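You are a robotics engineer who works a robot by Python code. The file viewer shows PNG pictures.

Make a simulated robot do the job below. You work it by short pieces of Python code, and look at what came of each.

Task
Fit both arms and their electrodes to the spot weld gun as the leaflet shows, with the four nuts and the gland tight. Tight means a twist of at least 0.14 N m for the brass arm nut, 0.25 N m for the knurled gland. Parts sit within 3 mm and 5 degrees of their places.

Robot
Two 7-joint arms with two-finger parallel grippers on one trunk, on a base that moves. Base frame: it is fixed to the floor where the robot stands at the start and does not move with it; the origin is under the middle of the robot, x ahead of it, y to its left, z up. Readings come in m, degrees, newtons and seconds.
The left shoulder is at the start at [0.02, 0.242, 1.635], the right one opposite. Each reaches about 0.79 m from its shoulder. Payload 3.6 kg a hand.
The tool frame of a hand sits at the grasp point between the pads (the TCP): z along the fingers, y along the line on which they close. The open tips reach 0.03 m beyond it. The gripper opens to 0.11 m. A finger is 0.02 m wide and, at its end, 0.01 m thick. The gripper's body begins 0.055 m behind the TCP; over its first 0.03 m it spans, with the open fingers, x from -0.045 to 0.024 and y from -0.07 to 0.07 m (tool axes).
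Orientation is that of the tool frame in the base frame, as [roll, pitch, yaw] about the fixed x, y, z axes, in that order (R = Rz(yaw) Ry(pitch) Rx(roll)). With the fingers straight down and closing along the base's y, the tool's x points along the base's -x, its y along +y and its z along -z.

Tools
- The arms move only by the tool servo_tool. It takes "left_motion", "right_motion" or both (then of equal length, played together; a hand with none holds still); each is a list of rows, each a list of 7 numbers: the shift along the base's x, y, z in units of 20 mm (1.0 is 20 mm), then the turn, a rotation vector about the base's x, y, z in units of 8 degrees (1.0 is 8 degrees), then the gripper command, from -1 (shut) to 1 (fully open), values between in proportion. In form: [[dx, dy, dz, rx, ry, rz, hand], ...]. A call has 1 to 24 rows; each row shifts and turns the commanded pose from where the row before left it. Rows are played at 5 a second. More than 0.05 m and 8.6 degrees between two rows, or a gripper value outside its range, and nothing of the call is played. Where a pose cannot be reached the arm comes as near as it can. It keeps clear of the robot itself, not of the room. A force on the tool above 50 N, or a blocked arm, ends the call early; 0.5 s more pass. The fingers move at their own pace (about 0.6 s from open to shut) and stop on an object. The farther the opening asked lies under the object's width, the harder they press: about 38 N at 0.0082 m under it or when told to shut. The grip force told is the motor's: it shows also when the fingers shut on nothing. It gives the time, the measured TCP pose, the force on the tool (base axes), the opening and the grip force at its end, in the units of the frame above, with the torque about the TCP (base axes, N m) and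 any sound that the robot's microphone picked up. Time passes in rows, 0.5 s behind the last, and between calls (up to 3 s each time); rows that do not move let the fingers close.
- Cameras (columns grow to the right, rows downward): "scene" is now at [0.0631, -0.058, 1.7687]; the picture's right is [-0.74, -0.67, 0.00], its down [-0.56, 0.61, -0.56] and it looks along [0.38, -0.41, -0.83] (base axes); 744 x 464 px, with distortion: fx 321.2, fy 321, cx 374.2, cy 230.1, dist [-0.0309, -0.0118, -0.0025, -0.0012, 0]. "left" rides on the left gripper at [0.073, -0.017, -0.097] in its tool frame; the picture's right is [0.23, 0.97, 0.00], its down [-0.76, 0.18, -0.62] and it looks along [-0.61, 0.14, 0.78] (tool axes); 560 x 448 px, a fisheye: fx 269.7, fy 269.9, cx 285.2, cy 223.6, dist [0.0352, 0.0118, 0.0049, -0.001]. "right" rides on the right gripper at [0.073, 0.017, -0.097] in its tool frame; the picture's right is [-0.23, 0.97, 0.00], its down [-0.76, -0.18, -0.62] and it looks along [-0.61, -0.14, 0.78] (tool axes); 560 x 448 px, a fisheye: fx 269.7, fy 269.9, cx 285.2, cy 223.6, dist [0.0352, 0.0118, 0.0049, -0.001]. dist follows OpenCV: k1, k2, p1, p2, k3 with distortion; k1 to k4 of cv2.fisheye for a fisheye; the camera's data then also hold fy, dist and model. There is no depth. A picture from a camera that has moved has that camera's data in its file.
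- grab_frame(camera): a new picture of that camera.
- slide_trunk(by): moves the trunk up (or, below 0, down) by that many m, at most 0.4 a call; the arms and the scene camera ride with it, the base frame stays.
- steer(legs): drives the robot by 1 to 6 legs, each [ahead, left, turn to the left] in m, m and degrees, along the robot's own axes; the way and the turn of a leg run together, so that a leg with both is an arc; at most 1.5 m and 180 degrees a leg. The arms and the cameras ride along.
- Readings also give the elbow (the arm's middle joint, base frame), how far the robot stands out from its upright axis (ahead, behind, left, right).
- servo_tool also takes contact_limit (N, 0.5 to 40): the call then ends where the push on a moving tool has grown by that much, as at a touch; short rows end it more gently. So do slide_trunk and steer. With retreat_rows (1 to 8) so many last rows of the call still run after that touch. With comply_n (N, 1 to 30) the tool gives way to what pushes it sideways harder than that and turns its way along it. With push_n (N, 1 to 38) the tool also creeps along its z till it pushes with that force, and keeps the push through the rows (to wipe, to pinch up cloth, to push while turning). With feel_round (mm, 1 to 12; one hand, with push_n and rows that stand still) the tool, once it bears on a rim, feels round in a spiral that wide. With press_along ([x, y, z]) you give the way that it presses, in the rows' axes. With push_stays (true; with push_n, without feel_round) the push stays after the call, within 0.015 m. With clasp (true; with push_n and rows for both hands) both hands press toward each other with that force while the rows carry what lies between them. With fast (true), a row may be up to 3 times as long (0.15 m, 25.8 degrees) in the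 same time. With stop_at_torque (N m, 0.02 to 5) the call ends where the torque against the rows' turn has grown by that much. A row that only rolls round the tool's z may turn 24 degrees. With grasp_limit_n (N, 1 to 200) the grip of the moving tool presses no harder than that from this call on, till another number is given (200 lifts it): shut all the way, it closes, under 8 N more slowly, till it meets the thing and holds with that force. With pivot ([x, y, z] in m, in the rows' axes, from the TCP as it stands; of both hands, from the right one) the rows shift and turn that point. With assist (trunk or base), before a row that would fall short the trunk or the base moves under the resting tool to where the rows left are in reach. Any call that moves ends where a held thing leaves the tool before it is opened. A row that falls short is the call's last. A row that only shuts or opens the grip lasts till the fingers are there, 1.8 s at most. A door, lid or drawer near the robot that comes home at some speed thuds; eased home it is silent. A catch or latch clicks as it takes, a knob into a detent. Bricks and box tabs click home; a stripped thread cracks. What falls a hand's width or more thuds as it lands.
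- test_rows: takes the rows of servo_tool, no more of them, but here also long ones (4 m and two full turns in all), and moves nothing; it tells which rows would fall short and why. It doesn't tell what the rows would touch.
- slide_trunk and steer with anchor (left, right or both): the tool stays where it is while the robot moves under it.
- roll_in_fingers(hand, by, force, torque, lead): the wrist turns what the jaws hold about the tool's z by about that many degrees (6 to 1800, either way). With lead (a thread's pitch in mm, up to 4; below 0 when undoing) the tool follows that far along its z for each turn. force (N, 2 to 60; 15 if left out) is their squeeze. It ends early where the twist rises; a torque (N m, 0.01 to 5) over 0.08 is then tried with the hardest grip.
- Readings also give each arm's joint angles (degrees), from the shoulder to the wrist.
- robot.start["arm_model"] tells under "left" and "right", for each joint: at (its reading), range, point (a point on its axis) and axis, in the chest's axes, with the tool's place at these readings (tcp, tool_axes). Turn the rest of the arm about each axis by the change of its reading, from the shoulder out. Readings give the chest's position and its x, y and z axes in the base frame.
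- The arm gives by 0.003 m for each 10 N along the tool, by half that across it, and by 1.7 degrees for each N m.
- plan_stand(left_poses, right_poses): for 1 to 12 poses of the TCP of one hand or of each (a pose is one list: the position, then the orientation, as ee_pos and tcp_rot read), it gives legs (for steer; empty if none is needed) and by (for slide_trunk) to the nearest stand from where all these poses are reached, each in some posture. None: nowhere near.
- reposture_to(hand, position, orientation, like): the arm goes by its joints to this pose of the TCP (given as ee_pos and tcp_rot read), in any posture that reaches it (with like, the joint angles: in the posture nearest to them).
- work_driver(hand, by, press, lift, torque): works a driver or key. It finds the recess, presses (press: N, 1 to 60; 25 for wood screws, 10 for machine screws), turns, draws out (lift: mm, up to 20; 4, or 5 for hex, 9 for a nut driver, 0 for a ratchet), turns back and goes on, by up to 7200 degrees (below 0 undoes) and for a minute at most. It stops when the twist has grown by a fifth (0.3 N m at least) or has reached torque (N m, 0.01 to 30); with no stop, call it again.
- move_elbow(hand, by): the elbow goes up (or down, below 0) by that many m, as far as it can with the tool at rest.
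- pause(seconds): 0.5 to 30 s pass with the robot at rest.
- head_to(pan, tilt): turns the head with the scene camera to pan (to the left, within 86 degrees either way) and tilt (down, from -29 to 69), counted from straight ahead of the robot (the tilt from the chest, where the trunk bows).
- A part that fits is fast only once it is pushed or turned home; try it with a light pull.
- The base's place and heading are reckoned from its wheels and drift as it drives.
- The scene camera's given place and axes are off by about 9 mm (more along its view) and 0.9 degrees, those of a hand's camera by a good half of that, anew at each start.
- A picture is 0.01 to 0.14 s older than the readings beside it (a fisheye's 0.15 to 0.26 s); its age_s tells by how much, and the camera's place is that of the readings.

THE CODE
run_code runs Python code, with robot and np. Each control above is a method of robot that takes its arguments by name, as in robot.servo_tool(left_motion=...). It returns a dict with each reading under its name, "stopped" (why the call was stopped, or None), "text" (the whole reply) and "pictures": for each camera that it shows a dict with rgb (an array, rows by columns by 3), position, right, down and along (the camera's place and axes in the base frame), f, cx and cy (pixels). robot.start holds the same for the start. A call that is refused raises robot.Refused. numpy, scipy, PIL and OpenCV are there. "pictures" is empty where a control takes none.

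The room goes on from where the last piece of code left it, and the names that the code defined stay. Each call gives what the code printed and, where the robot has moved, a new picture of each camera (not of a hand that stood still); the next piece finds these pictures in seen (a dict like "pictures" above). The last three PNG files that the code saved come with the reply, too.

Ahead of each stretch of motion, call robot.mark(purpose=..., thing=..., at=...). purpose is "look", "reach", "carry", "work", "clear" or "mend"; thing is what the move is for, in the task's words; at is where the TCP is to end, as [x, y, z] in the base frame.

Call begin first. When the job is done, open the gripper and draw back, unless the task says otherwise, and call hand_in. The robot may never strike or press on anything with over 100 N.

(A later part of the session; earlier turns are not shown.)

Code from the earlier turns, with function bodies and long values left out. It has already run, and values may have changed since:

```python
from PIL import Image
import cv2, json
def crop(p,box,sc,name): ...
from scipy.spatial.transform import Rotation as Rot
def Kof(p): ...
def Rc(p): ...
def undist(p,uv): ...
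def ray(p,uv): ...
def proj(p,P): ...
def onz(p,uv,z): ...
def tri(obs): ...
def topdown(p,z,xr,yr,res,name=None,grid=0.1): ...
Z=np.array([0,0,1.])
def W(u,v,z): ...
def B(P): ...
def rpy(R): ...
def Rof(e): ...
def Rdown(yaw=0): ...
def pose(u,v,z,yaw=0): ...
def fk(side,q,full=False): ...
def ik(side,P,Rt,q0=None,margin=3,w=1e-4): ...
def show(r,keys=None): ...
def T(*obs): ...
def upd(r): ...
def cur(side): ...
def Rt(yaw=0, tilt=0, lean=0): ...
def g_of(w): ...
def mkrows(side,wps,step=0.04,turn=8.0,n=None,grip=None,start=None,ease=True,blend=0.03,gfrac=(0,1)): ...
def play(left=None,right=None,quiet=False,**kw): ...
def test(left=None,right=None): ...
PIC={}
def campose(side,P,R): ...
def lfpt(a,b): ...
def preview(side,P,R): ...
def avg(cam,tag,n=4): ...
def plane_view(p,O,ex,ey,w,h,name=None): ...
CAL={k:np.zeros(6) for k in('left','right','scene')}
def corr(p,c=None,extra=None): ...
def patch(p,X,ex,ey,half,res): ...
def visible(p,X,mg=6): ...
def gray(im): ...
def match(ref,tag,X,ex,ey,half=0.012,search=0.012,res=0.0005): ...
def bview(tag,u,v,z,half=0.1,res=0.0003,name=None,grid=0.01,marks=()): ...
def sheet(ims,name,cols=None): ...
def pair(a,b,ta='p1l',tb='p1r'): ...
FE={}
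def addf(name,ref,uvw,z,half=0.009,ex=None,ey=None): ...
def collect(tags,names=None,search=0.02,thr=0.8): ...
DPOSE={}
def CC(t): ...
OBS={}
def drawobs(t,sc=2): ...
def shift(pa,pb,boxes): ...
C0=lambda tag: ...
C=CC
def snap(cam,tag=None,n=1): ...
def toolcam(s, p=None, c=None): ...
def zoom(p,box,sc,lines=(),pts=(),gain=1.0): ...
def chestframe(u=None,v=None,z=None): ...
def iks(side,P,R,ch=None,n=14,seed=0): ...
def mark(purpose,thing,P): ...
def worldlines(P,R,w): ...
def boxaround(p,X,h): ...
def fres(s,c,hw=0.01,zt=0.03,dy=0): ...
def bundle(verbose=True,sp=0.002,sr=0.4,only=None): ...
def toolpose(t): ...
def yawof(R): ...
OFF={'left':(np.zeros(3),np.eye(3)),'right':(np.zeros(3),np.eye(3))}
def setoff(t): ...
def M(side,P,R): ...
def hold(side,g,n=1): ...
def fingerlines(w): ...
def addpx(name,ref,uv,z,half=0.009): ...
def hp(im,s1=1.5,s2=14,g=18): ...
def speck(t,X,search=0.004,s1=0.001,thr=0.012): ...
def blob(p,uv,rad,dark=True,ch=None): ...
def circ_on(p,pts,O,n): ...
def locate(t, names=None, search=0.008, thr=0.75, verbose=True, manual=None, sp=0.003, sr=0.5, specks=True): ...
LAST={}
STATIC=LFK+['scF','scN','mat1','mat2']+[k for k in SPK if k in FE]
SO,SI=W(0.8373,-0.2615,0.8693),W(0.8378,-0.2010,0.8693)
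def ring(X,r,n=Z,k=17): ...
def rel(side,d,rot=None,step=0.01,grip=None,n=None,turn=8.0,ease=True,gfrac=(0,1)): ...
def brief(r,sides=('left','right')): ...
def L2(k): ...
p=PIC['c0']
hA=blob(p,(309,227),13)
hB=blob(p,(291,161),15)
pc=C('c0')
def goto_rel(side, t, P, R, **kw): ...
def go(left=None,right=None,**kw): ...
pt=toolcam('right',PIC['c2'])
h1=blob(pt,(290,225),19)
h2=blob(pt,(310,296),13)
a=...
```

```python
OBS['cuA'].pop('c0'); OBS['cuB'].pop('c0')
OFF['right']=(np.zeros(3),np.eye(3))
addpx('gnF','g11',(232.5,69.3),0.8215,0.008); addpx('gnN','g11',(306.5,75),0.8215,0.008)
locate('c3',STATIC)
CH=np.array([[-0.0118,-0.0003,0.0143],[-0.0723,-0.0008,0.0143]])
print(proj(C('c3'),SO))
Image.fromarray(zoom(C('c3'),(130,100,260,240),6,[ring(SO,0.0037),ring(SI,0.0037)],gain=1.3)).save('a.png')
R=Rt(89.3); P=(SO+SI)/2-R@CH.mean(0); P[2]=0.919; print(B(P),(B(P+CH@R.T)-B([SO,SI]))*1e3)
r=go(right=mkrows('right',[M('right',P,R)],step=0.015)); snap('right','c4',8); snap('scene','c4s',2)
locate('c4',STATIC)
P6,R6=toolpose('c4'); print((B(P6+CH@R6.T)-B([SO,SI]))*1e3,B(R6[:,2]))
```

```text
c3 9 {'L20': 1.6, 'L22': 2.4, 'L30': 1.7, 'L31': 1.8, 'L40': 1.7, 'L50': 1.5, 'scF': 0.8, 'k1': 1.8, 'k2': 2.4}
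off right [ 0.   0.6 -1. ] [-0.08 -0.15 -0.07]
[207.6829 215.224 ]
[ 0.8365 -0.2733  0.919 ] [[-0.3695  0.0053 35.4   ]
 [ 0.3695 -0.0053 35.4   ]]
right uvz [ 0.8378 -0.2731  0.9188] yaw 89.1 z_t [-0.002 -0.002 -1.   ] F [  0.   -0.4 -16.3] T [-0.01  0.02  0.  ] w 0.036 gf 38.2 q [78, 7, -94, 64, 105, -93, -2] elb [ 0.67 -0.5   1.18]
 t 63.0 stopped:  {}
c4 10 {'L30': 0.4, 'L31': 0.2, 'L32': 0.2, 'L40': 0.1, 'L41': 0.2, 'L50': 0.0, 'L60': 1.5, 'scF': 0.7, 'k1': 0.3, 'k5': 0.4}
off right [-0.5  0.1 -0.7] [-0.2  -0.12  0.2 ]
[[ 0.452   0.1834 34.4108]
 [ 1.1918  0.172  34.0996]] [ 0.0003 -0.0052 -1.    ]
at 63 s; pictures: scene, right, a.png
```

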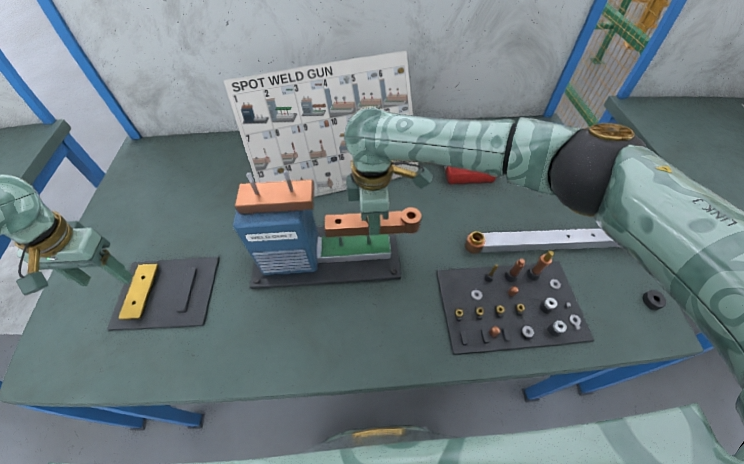

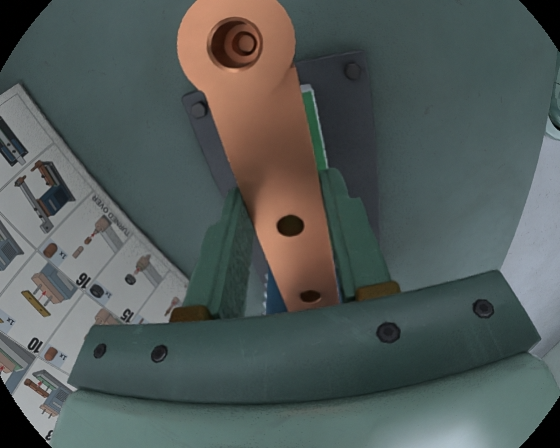

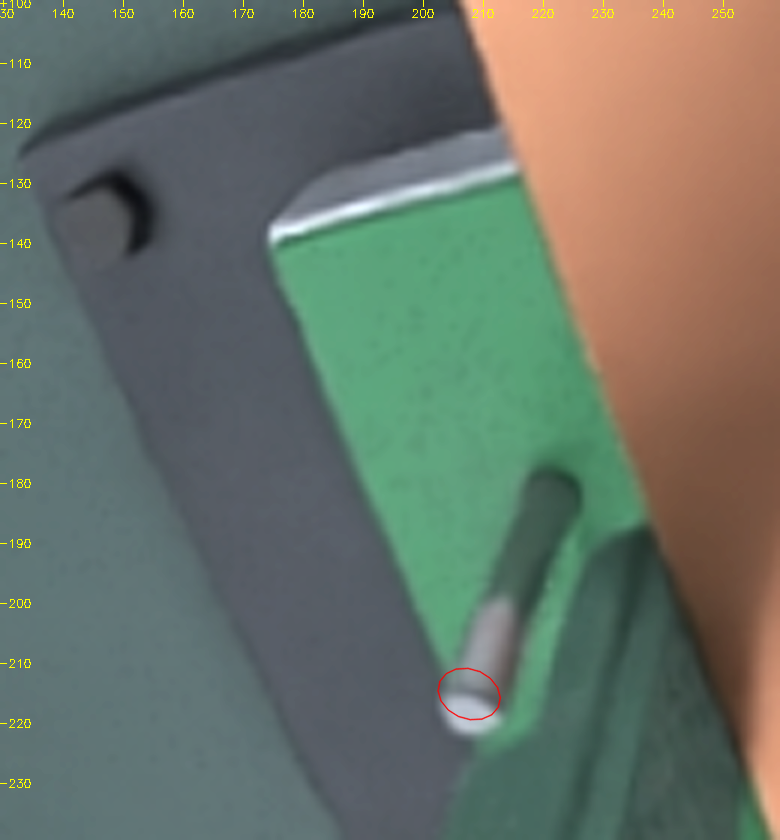

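```python
def gn(fun,x,nobs,iters=12,c=(3,1.5,0.6)):
    # IRLS Gauss-Newton; the first nobs residuals are pixel pairs
    for it in range(iters):
        f0=fun(x); J=np.array([(fun(x+np.eye(len(x))[i]*1e-6)-f0)/1e-6 for i in range(len(x))]).T
        e=np.linalg.norm(f0[:nobs].reshape(-1,2),axis=1); cc=1e3 if it==0 else c[min(it//3,2)]
        w=np.r_[np.repeat(1/(1+(e/cc)**2),2)/0.35**2,np.ones(len(f0)-nobs)]
        x=x-np.linalg.solve(J.T@(J*w[:,None]),J.T@(w*f0))
    return x
def locate(t,names=None,search=0.008,thr=0.75,verbose=True,manual=None,sp=0.003,sr=0.5,specks=True):
    p=PIC[t]; s=p['cam']
    if 'd0' not in p:
        p['d0']=np.zeros(6)
        if s!='scene':
            dP,dR=OFF[s]; c0=corr(p); Rw=dR@Rc(c0); Pw=p['tcp']+dP+dR@(c0['position']-p['tcp'])
            p['d0']=np.r_[Rc(p).T@(Pw-p['position']),Rot.from_matrix(Rc(p).T@Rw).as_rotvec()]-CAL[s]
    d0=p['d0']; DPOSE[t]=d0.copy(); names=names if names is not None else STATIC
    for it,sr_ in enumerate((search,0.004)):
        o={}
        for k in names:
            f=FE[k]
            if k[0]=='k':
                uv=speck(t,f['X'],0.003) if (it and specks) else None
                if uv is not None: o[k]=uv
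                continue
            pr=C(f['ref']); d=ray(pr,f['uv']); n=np.cross(f['ex'],f['ey']); X=pr['position']+d*((f['X']-pr['position'])@n)/(d@n)
            m=match(f['ref'],t,X,f['ex'],f['ey'],f['half'],sr_,0.0005 if f['half']<0.02 else 0.001)
            if m is not None and m[1]>thr: o[k]=m[0]
        o.update({k:np.array(v,float) for k,v in (manual or {}).items()})
        if not o:
            if it==0: continue
            print('no features'); return
        Xs=np.array([FE[k]['X'] for k in o]); uv=np.array(list(o.values()))
        DPOSE[t]=gn(lambda x:np.r_[(proj(corr(p,None,x),Xs)-uv).ravel(),(x-d0)/np.r_[[sp]*3,[np.radians(sr)]*3]],DPOSE[t],2*len(o))
    e=np.linalg.norm(proj(C(t),Xs)-uv,axis=1); LAST[t]=o
    if verbose: print(t,len(o),{k:round(float(v),1) for k,v in zip(o,e)})
    if s!='scene': setoff(t)
STATIC+=['gnF','gnN']
locate('c3'); print(proj(C('c3'),SO)); locate('c4')
P6,R6=toolpose('c4'); e=(B(P6+CH@R6.T)-B([SO,SI])); print(e*1e3)
r=go(right=rel('right',(-e[:,0].mean(),-e[:,1].mean(),-0.002),n=2)+rel('right',(0,0,-e[:,2].mean()+0.002),step=0.005,ease=False),contact_limit=5)
snap('right','c5',8); locate('c5')
P6,R6=toolpose('c5'); Hs=P6+CH@R6.T; print((B(Hs)-B([SO,SI]))*1e3)
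def L2(k): return [(ring(Hs[k],0.0067),(0,255,255)),ring([SO,SI][k],0.0037)]
sheet([zoom(C('c5'),(270,205,310,245),16,gain=1.8),zoom(C('c5'),(290,276,330,316),16,gain=1.8),zoom(C('c5'),(270,205,310,245),16,L2(0),gain=1.8),zoom(C('c5'),(290,276,330,316),16,L2(1),gain=1.8)],'a.png',2)
```

```text
c3 10 {'L20': 0.1, 'L22': 0.1, 'L30': 0.2, 'L31': 0.0, 'L40': 0.3, 'L50': 0.7, 'scF': 0.6, 'k1': 0.2, 'k2': 0.1, 'gnF': 1.4}
off right [ 1.3 -0.1 -0.5] [-0.42  0.31  0.08]
[209.1106 216.251 ]
c4 11 {'L30': 0.4, 'L31': 0.2, 'L32': 0.1, 'L40': 0.2, 'L41': 0.2, 'L50': 0.1, 'L60': 1.9, 'scF': 0.3, 'k1': 0.2, 'k5': 0.8, 'gnN': 1.4}
off right [-0.1  0.3 -0.5] [-0.2  -0.03  0.19]
[[ 0.8254  0.4021 34.6083]
 [ 1.5754  0.3904 34.2917]]
right uvz [ 0.8347 -0.2738  0.884 ] yaw 89.1 z_t [-0.    -0.002 -1.   ] F [ -0.6  -0.  -15.9] T [ 0.06 -0.01  0.02] w 0.036 gf 37.9 q [74, 5, -94, 60, 101, -89, -5] elb [ 0.66 -0.49  1.16]
 t 65.3 stopped:  {}
c5 8 {'L30': 0.5, 'L31': 0.4, 'L40': 0.3, 'L50': 1.1, 'scF': 0.2, 'k1': 1.5, 'k5': 0.6, 'gnN': 0.3}
off right [1.8 1.6 0.7] [-0.26  0.23 -0.02]
[[-0.3373  0.9373  1.0261]
 [ 0.6356  0.9202  0.6417]]
at 65 s; pictures: scene, right, a.png
```

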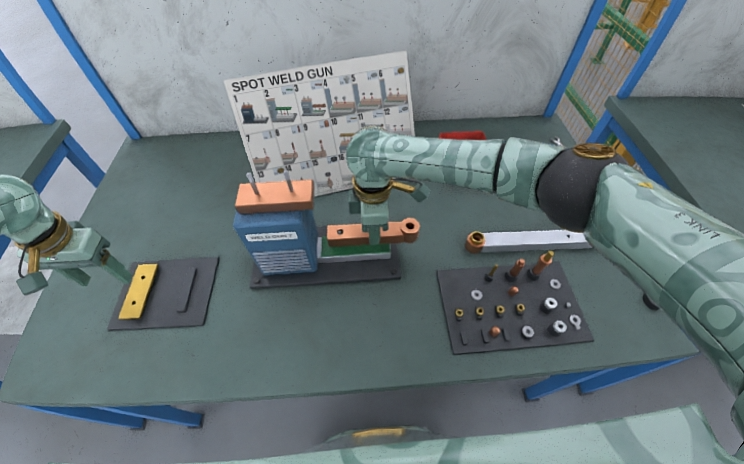

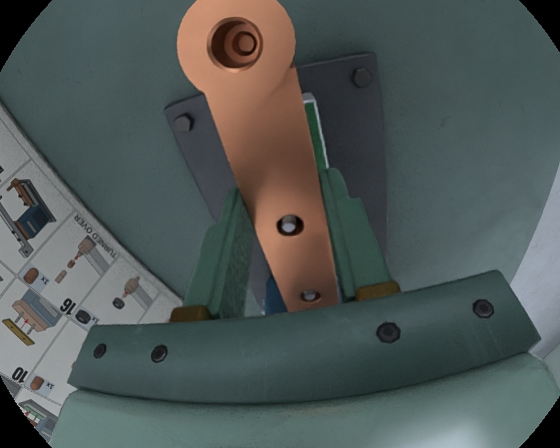

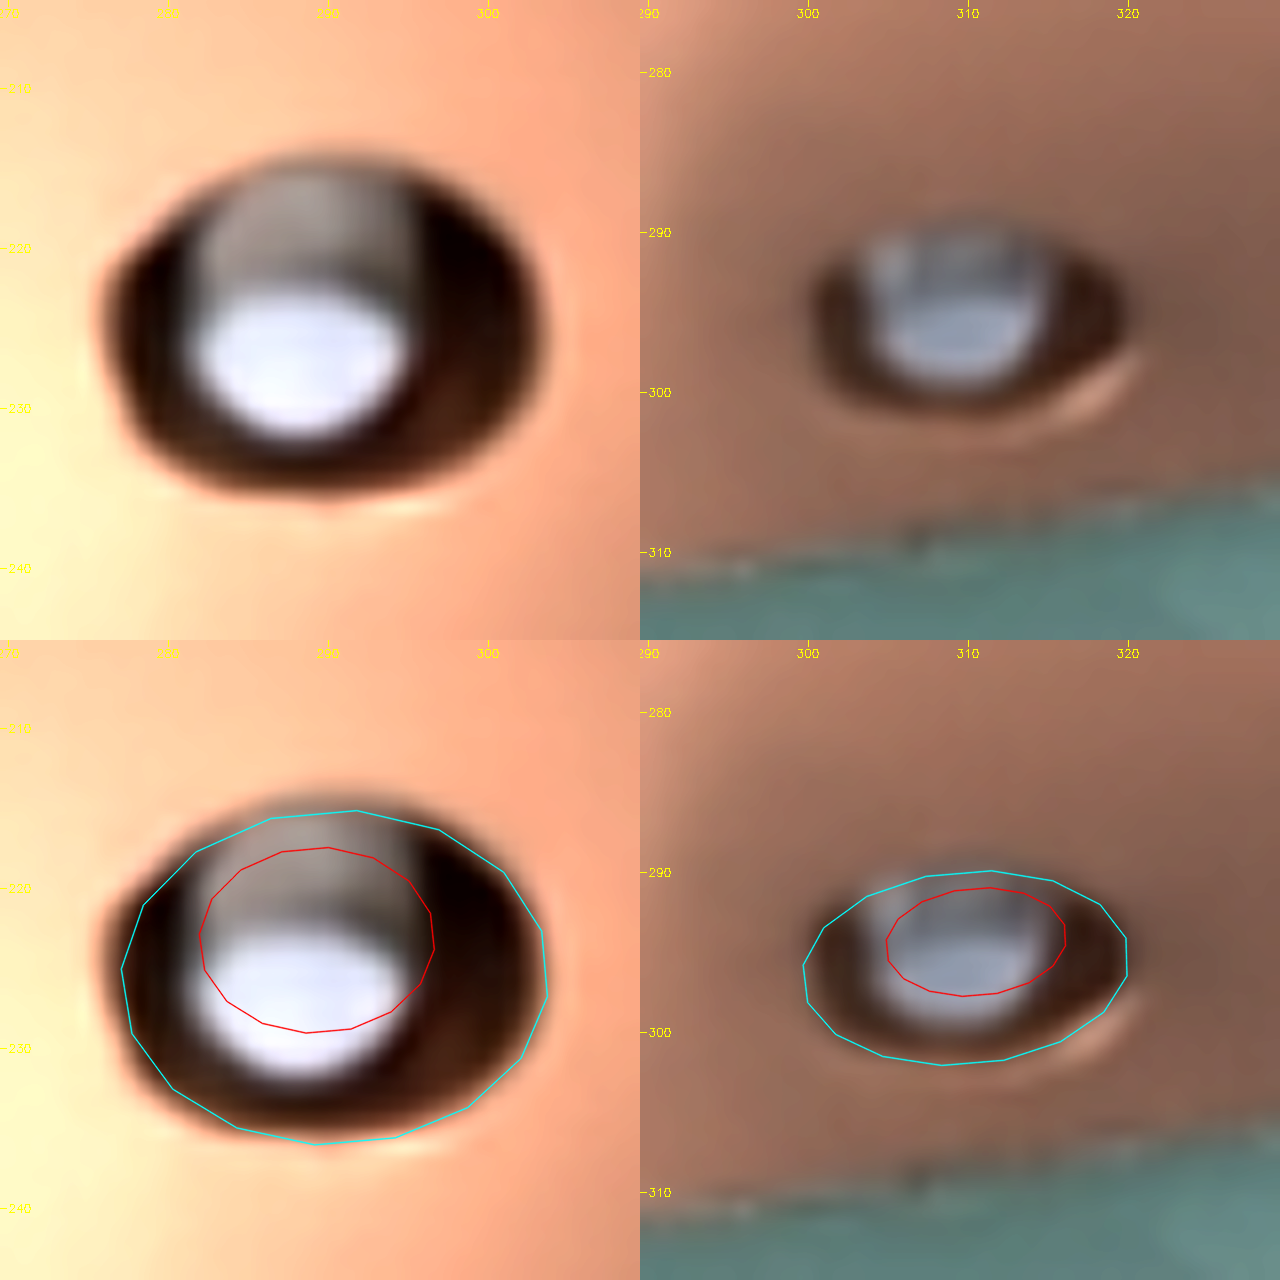

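```python
snap('scene','c5s',16)
p=PIC['c5s']; im=zoom(p,(326,222,354,244),30,gain=1.3); 
sheet([im,cv2.resize(p['rgb'][222:244,326:354],None,fx=30,fy=30,interpolation=cv2.INTER_NEAREST)],'a.png')
print(p['rgb'][230:237,334:347,2]); print(p['rgb'][230:237,334:347,0])
```

```text
[[132 135 123  66  48  40  28   5  33 108 138 134 128]
 [128 132 126  61  87 114  90  28  22  99 138 136 130]
 [127 134 138  72  77 108  84  25  25 108 140 134 129]
 [129 135 142  99  71  71  55  34  64 127 139 132 130]
 [128 129 136 128 115 101  92 101 123 141 137 132 130]
 [125 125 129 129 129 124 126 133 138 139 135 133 132]
 [121 121 123 121 123 127 128 132 134 136 138 138 138]]
[[232 232 207 130  91  70  53  36  81 180 228 231 227]
 [229 228 204 110 108 121  96  45  62 166 227 235 231]
 [228 230 216 118  94 110  88  43  68 180 231 234 230]
 [230 232 225 155 102  90  76  70 123 208 235 233 231]
 [228 228 226 203 174 151 144 164 201 233 237 233 231]
 [224 224 225 220 212 203 205 219 230 237 235 234 233]
 [218 218 221 218 218 220 221 226 231 234 237 237 236]]
at 65 s; pictures: a.png
```

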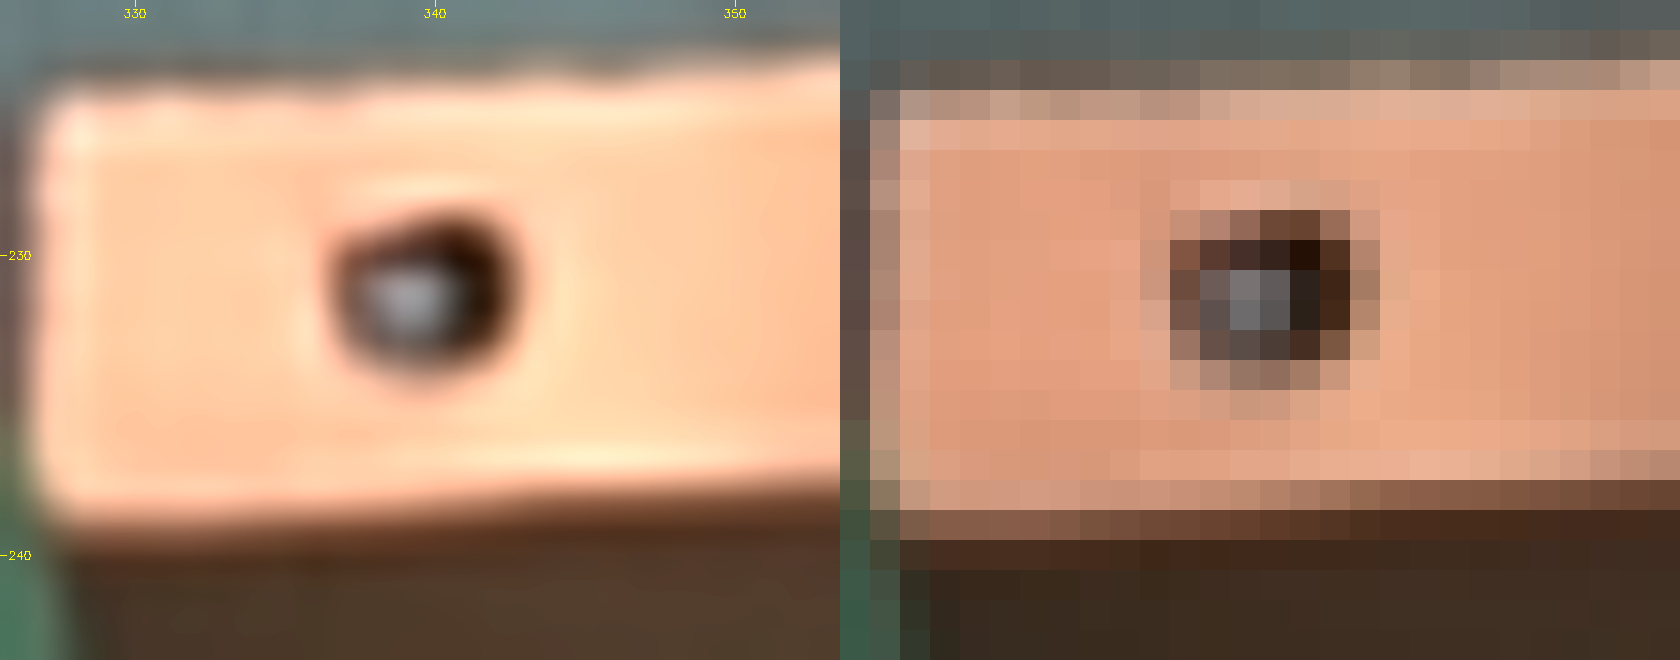

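```python
r=go(right=rel('right',(0.0005,0.0013,-0.004),n=2)+rel('right',(0,0,-0.0125),step=0.004,ease=False),contact_limit=5)
snap('right','c6',8); snap('scene','c6s',16)
def cview(t,ts):
    p=PIC[ts]
    sheet([zoom(PIC[t],(266,205,314,270),10,gain=1.8),zoom(PIC[t],(288,278,332,312),12,gain=2),zoom(p,(328,225,352,247),28,gain=1.3)],'a.png')
cview('c6','c6s')
```

```text
right uvz [ 0.8364 -0.272   0.8699] yaw 89.1 z_t [-0.002 -0.002 -1.   ] F [  0.3   0.3 -16.1] T [0.02 0.02 0.01] w 0.036 gf 38.2 q [73, 4, -94, 57, 100, -88, -7] elb [ 0.66 -0.48  1.15]
 t 67.6 stopped:  {}
at 68 s; pictures: scene, right
```

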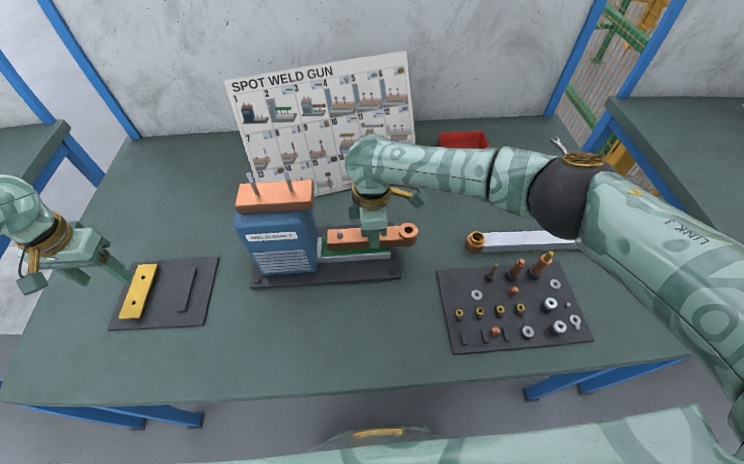

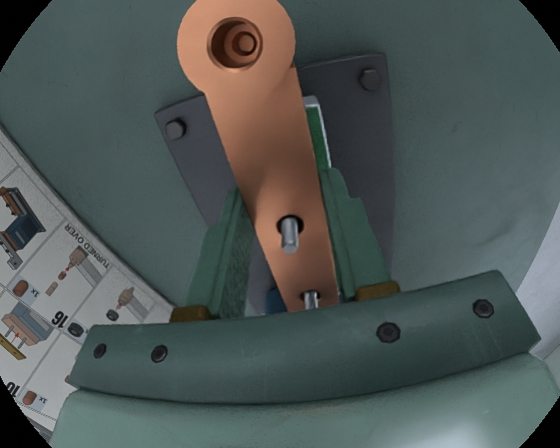

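View /workdir/runs/start0/a.png

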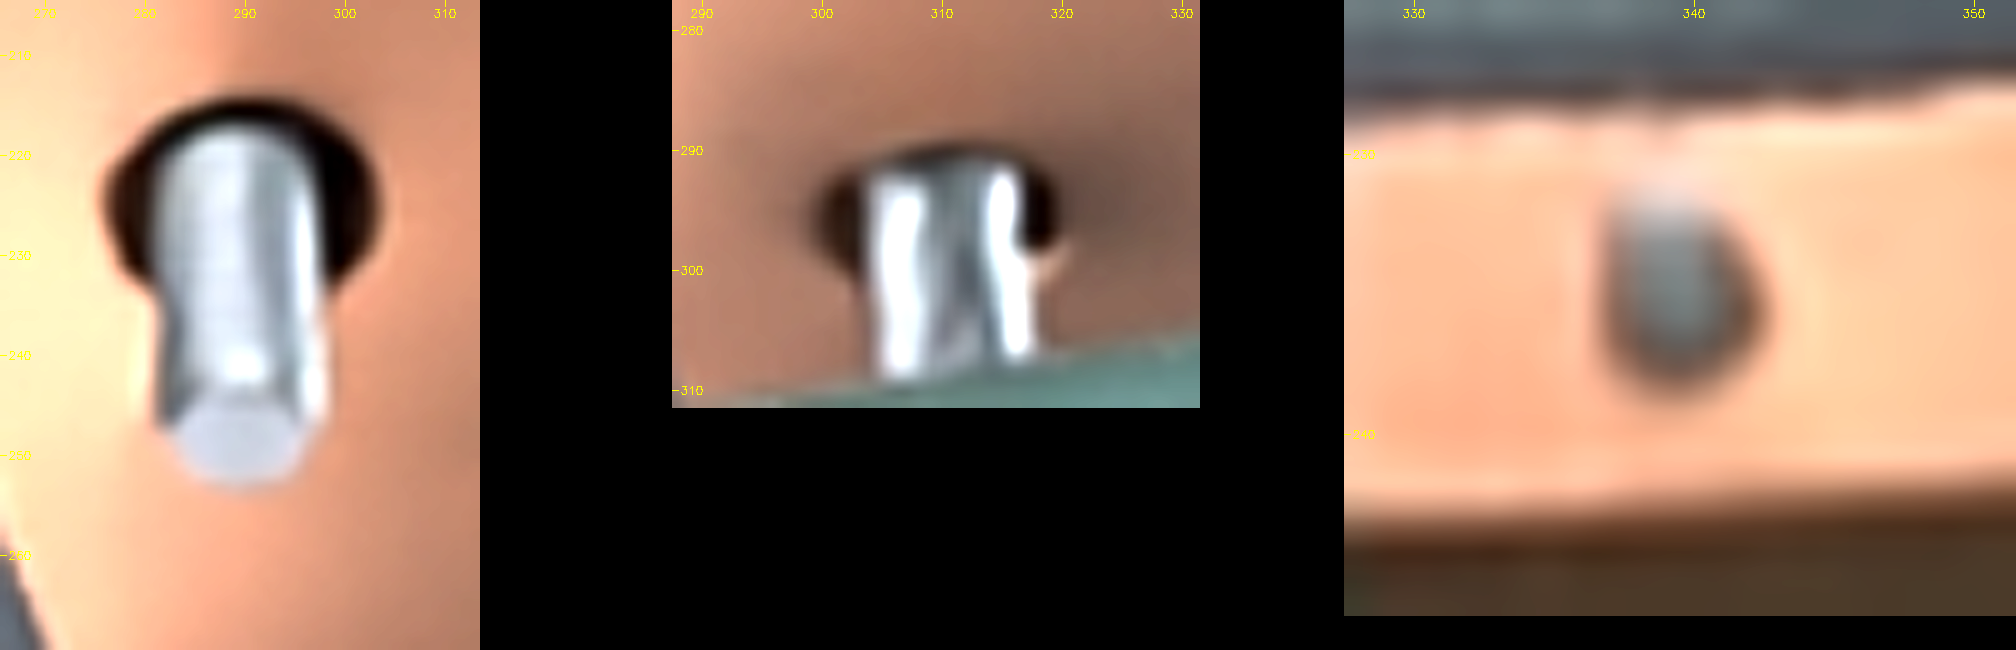

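```python
_n=[0]
def out(ims,cols=None):
    _n[0]+=1; name=f'v{_n[0]}.png'
    sheet(ims if isinstance(ims,list) else [ims],name,cols)
    import time; time.sleep(0.3)
r=go(right=rel('right',(0,0,-0.012),step=0.002,ease=False),contact_limit=15)
snap('right','c7',6); snap('scene','c7s',12)
out([zoom(PIC['c7'],(266,205,314,270),9,gain=1.8),zoom(PIC['c7'],(288,278,332,312),10,gain=2),zoom(PIC['c7s'],(328,225,352,247),20,gain=1.3)])
```

```text
right uvz [ 0.8362 -0.2712  0.8635] yaw 89.1 z_t [-0.    -0.002 -1.   ] F [  0.   -0.9 -11.3] T [ 0.07 -0.06 -0.03] w 0.036 gf 37.9 q [72, 3, -94, 56, 99, -87, -8] elb [ 0.66 -0.48  1.15]
 t 69.6 stopped: stopped in row 6 (right hand): the force on the tool changed by as much as was asked; the  {}
at 70 s; pictures: scene, right, v1.png
```

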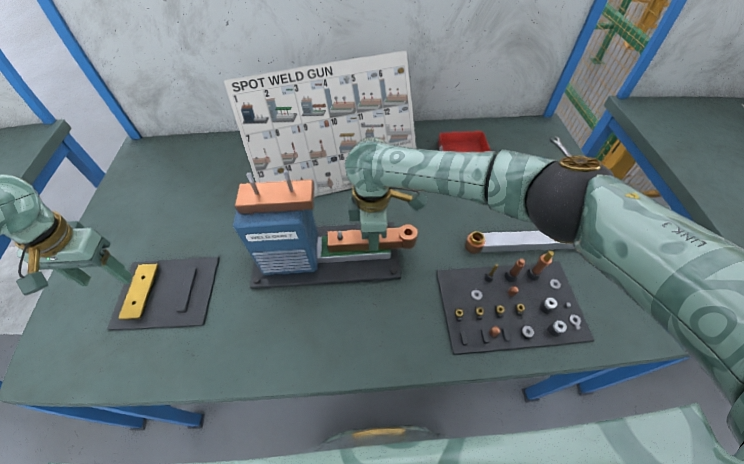

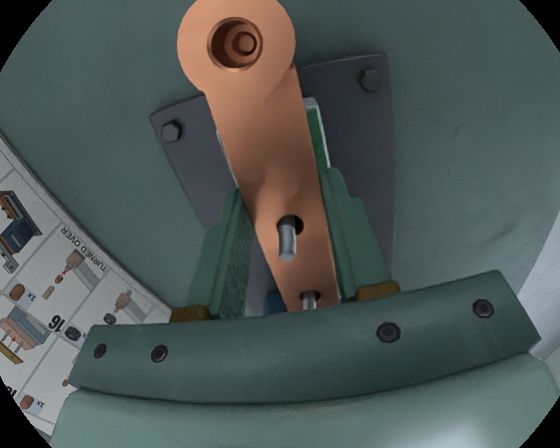

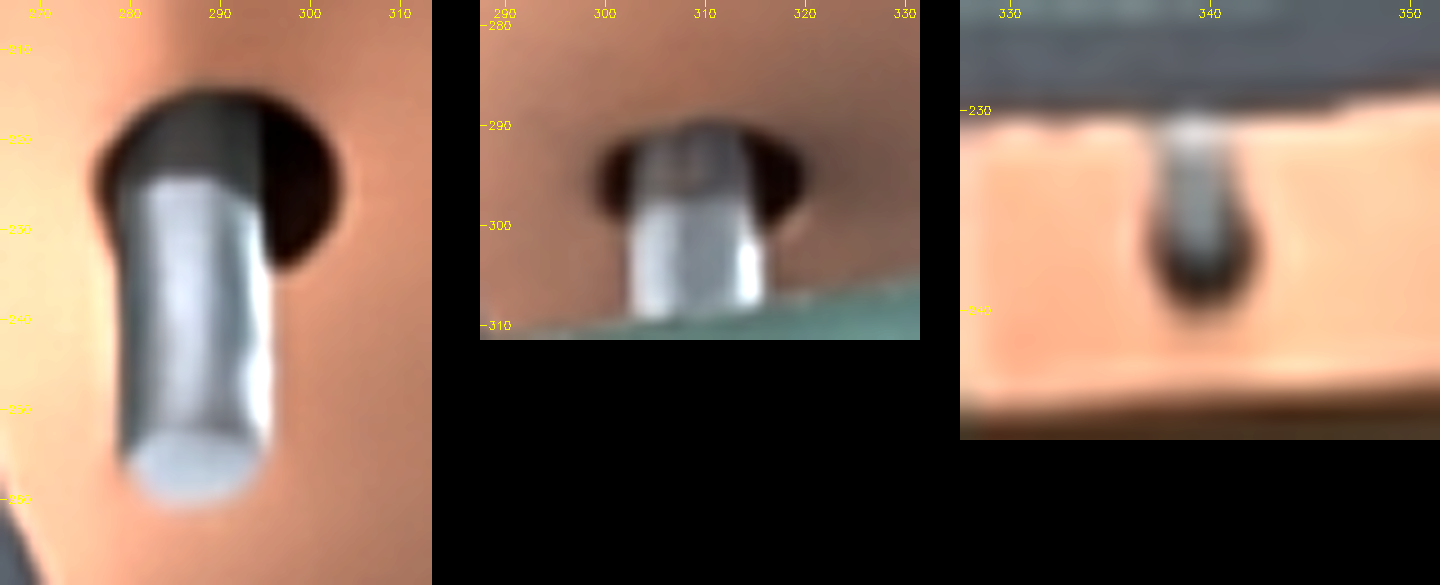

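```python
r=go(right=rel('right',(0.0015,0,0),rot=(0,0,0.55),n=3)+hold('right',-1,2))
snap('right','c8',6); snap('scene','c8s',12)
out([zoom(PIC['c8'],(266,205,314,270),9,gain=1.8),zoom(PIC['c8'],(288,278,332,312),10,gain=2),zoom(PIC['c8s'],(328,225,352,247),20,gain=1.3)])
```

```text
right uvz [ 0.837  -0.2718  0.8633] yaw 89.5 z_t [-0.005 -0.002 -1.   ] F [  0.3  -0.1 -14.7] T [ 0.03 -0.01  0.  ] w 0.036 gf 38.0 q [72, 3, -94, 55, 99, -87, -9] elb [ 0.66 -0.48  1.15]
 t 70.6 stopped:  {'left_mean force': [-0.13, -0.02, 0.09], 'right_mean force': [0.2, 0.01, -15.94]}
at 71 s; pictures: scene, v2.png
```

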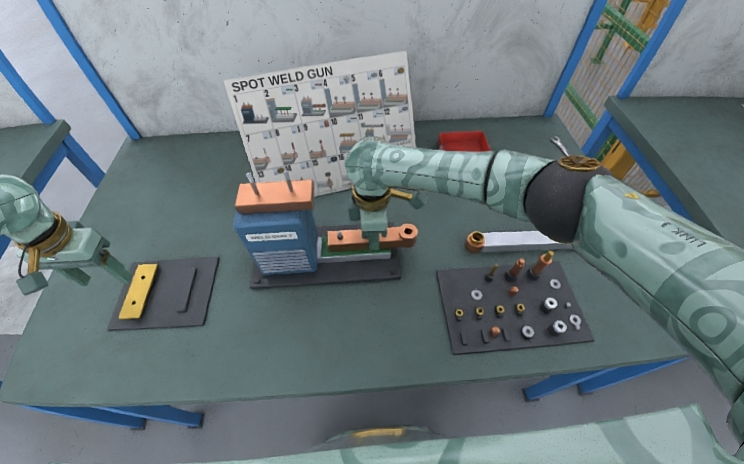

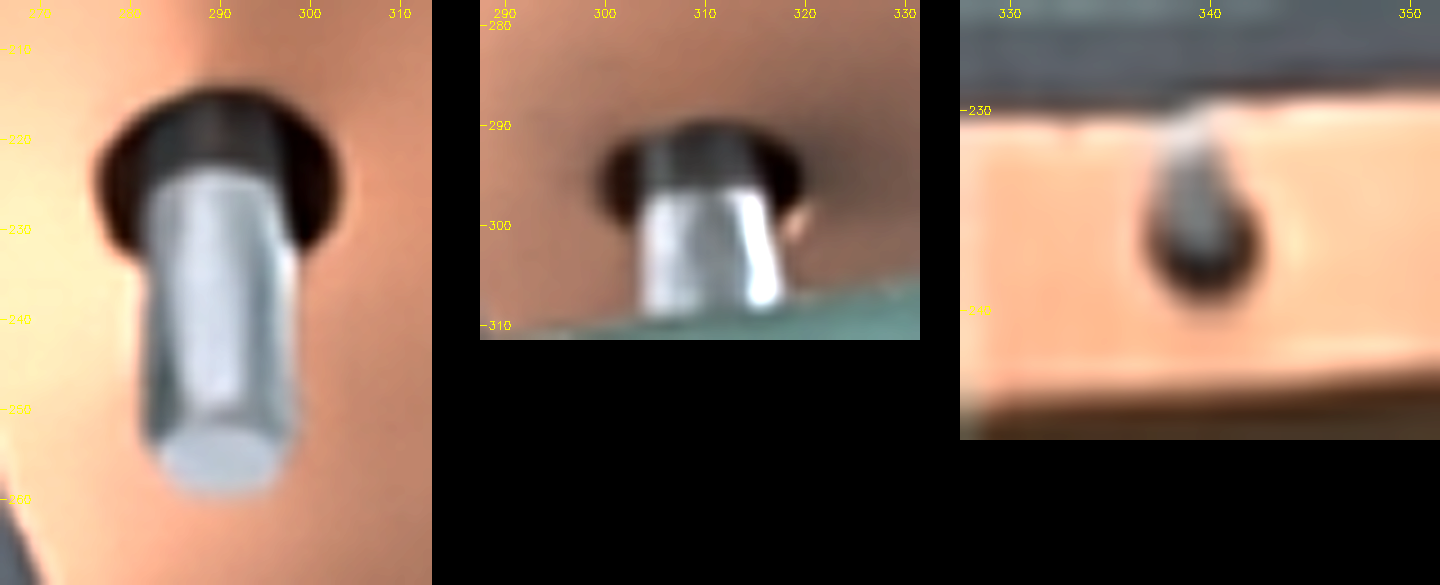

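```python
mark('clear','lower copper arm',W(0.837,-0.272,0.875))
a=rel('right',(0,0,-0.003),n=3,ease=False)+hold('right',-1,1)+hold('right',g_of(0.052),3)
r=go(right=a)
snap('right','c9',8); snap('scene','c9s',12)
out([zoom(PIC['c9'],(266,200,314,270),9,gain=1.8),zoom(PIC['c9'],(288,274,332,312),10,gain=2),zoom(PIC['c9s'],(328,225,352,247),20,gain=1.3)])
```

```text
right uvz [ 0.8372 -0.2717  0.8596] yaw 89.6 z_t [-0.  0. -1.] F [ 0.5 -0.1  0. ] T [0.   0.   0.01] w 0.052 gf 0.0 q [72, 3, -94, 54, 99, -86, -9] elb [ 0.66 -0.48  1.15]
 t 72.7 stopped:  {'left_mean force': [-0.07, 0.08, 0.12], 'right_mean force': [-0.09, -0.05, -1.23]}
at 73 s; pictures: scene, right, v3.png
```

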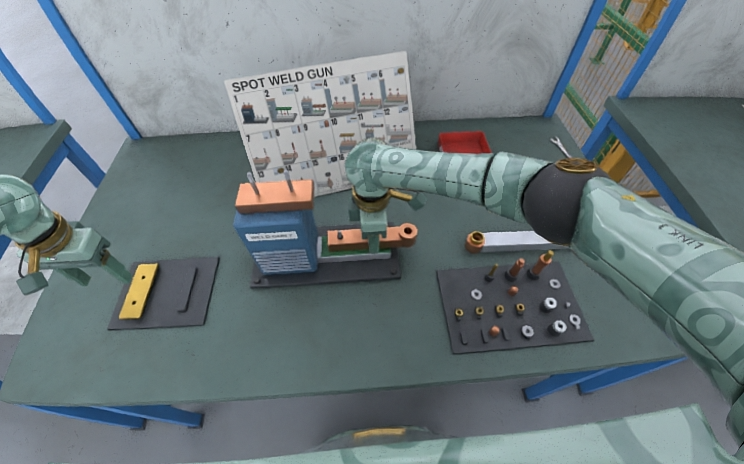

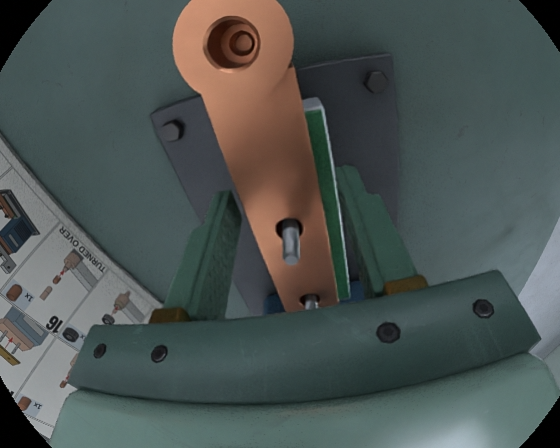

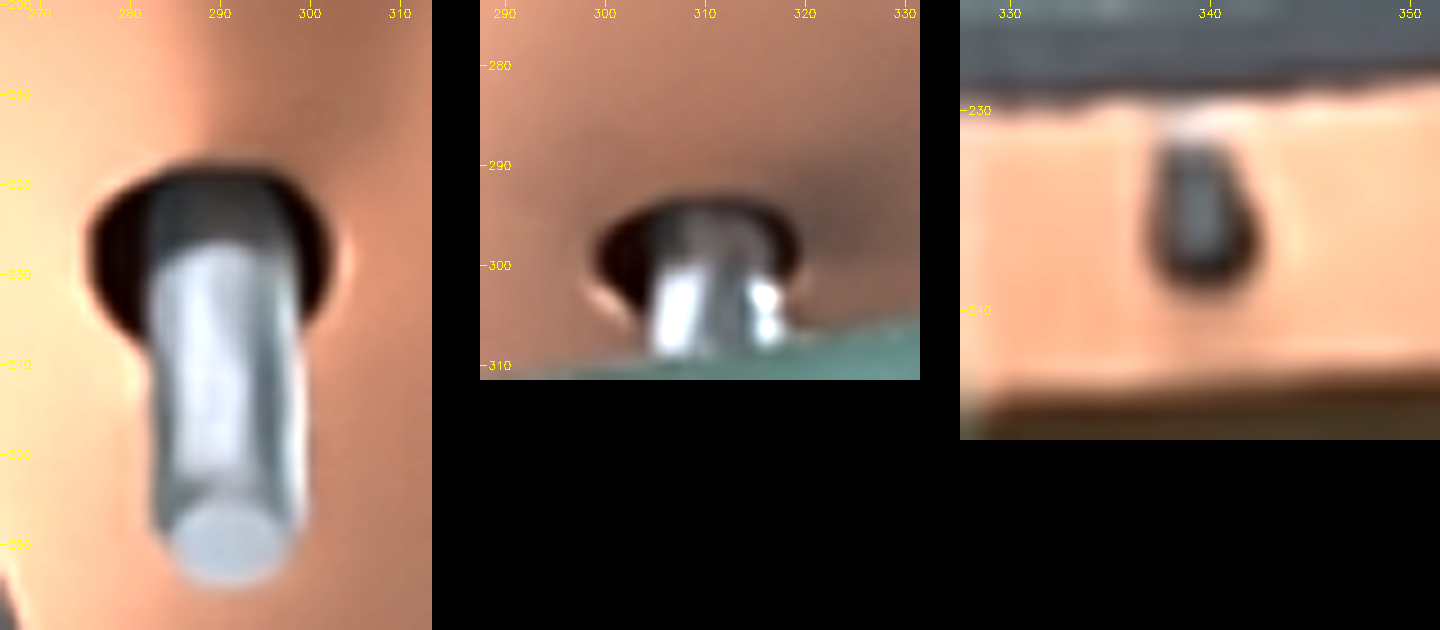

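```python
def lfview(t,a0,a1,b0,b1,w=700):
    O=lfpt(a0,b1); ex=lfpt(a1,b1)-O; ey=lfpt(a0,b0)-O
    im=plane_view(C(t),O,ex,ey,w,int(w*np.linalg.norm(ey)/np.linalg.norm(ex))); return np.clip((im.astype(float)-15)*1.5,0,255).astype(np.uint8)
out([lfview('p5r',0.48,0.84,0.55,0.92,1000),zoom(PIC['p1r'],(120,55,200,140),8,gain=1.2)])
out([zoom(PIC['g11s'],(440,245,600,360),9,gain=1.3)])
```

```text
at 73 s; pictures: v4.png, v5.png
```

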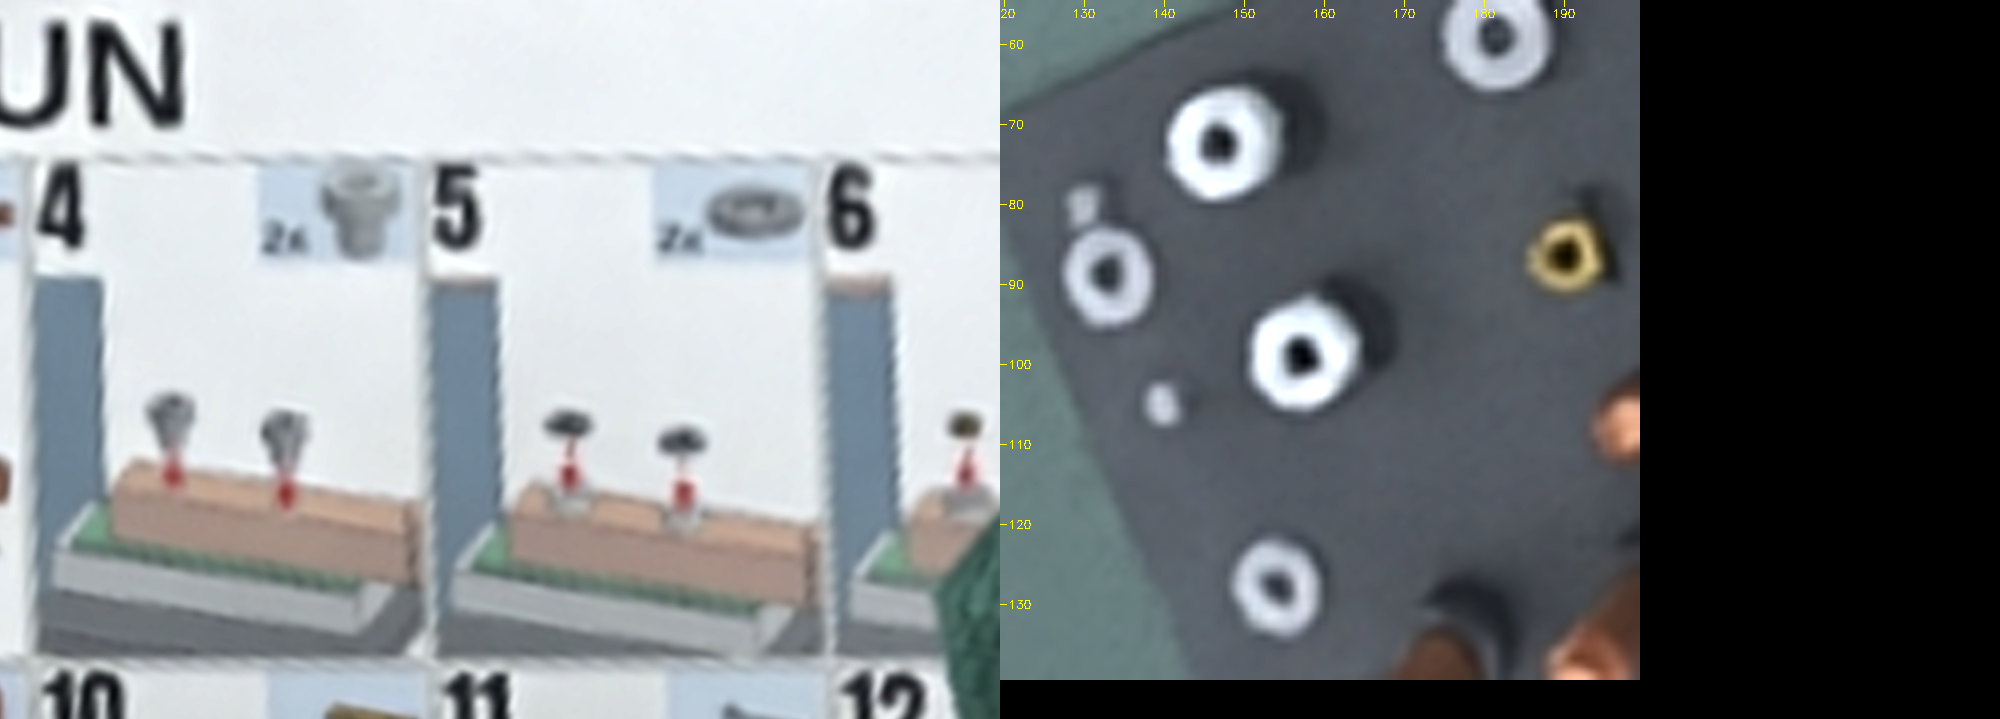

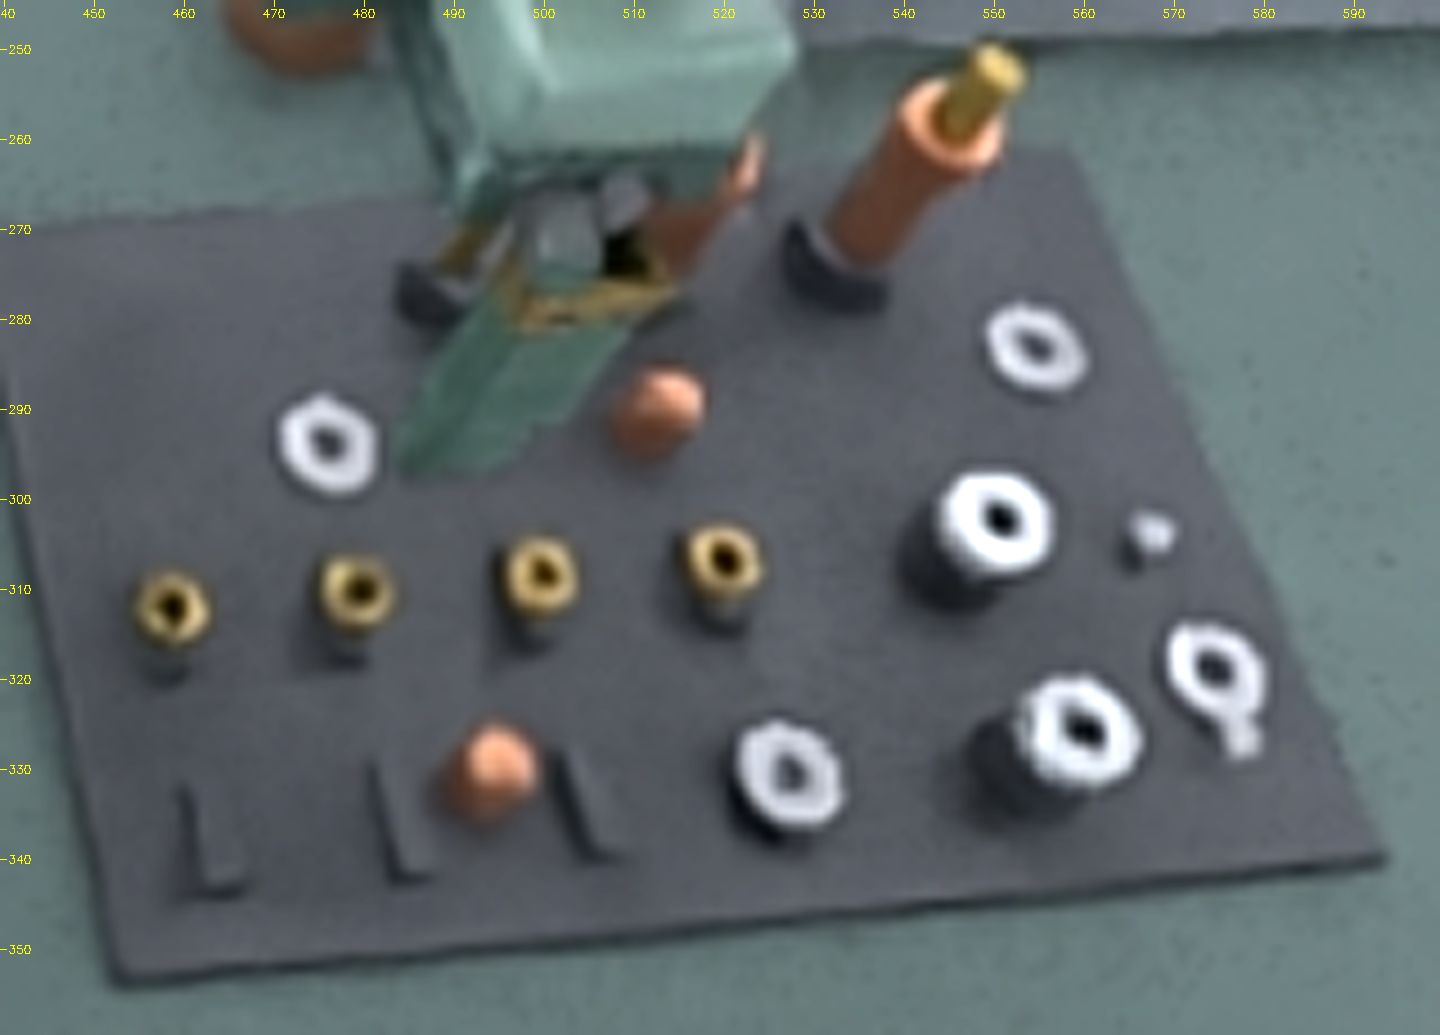

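```python
mark('mend','lower copper arm',W(0.8364,-0.272,0.86))
r=go(right=hold('right',-1,4)+rel('right',(-0.0007,0,0.0003),rot=(0,0,0.3),n=3,grip=-1,gfrac=(0,0.01))+hold('right',-1,2))
snap('right','c10',8); snap('scene','c10s',12)
out([zoom(PIC['c10'],(266,200,314,270),9,gain=1.8),zoom(PIC['c10'],(288,274,332,312),10,gain=2),zoom(PIC['c10s'],(328,225,352,247),20,gain=1.3)])
```

```text
right uvz [ 0.8384 -0.2721  0.8603] yaw 89.6 z_t [-0.  0. -1.] F [ 1.3  0.7 -2.5] T [ 0.03 -0.08  0.01] w 0.0357 gf 38.0 q [72, 3, -94, 54, 99, -86, -9] elb [ 0.66 -0.48  1.15]
 t 75.4 stopped:  {'left_mean force': [0.08, 0.12, -0.24], 'right_mean force': [1.23, -0.62, -0.21]}
at 75 s; pictures: scene, right, v6.png
```

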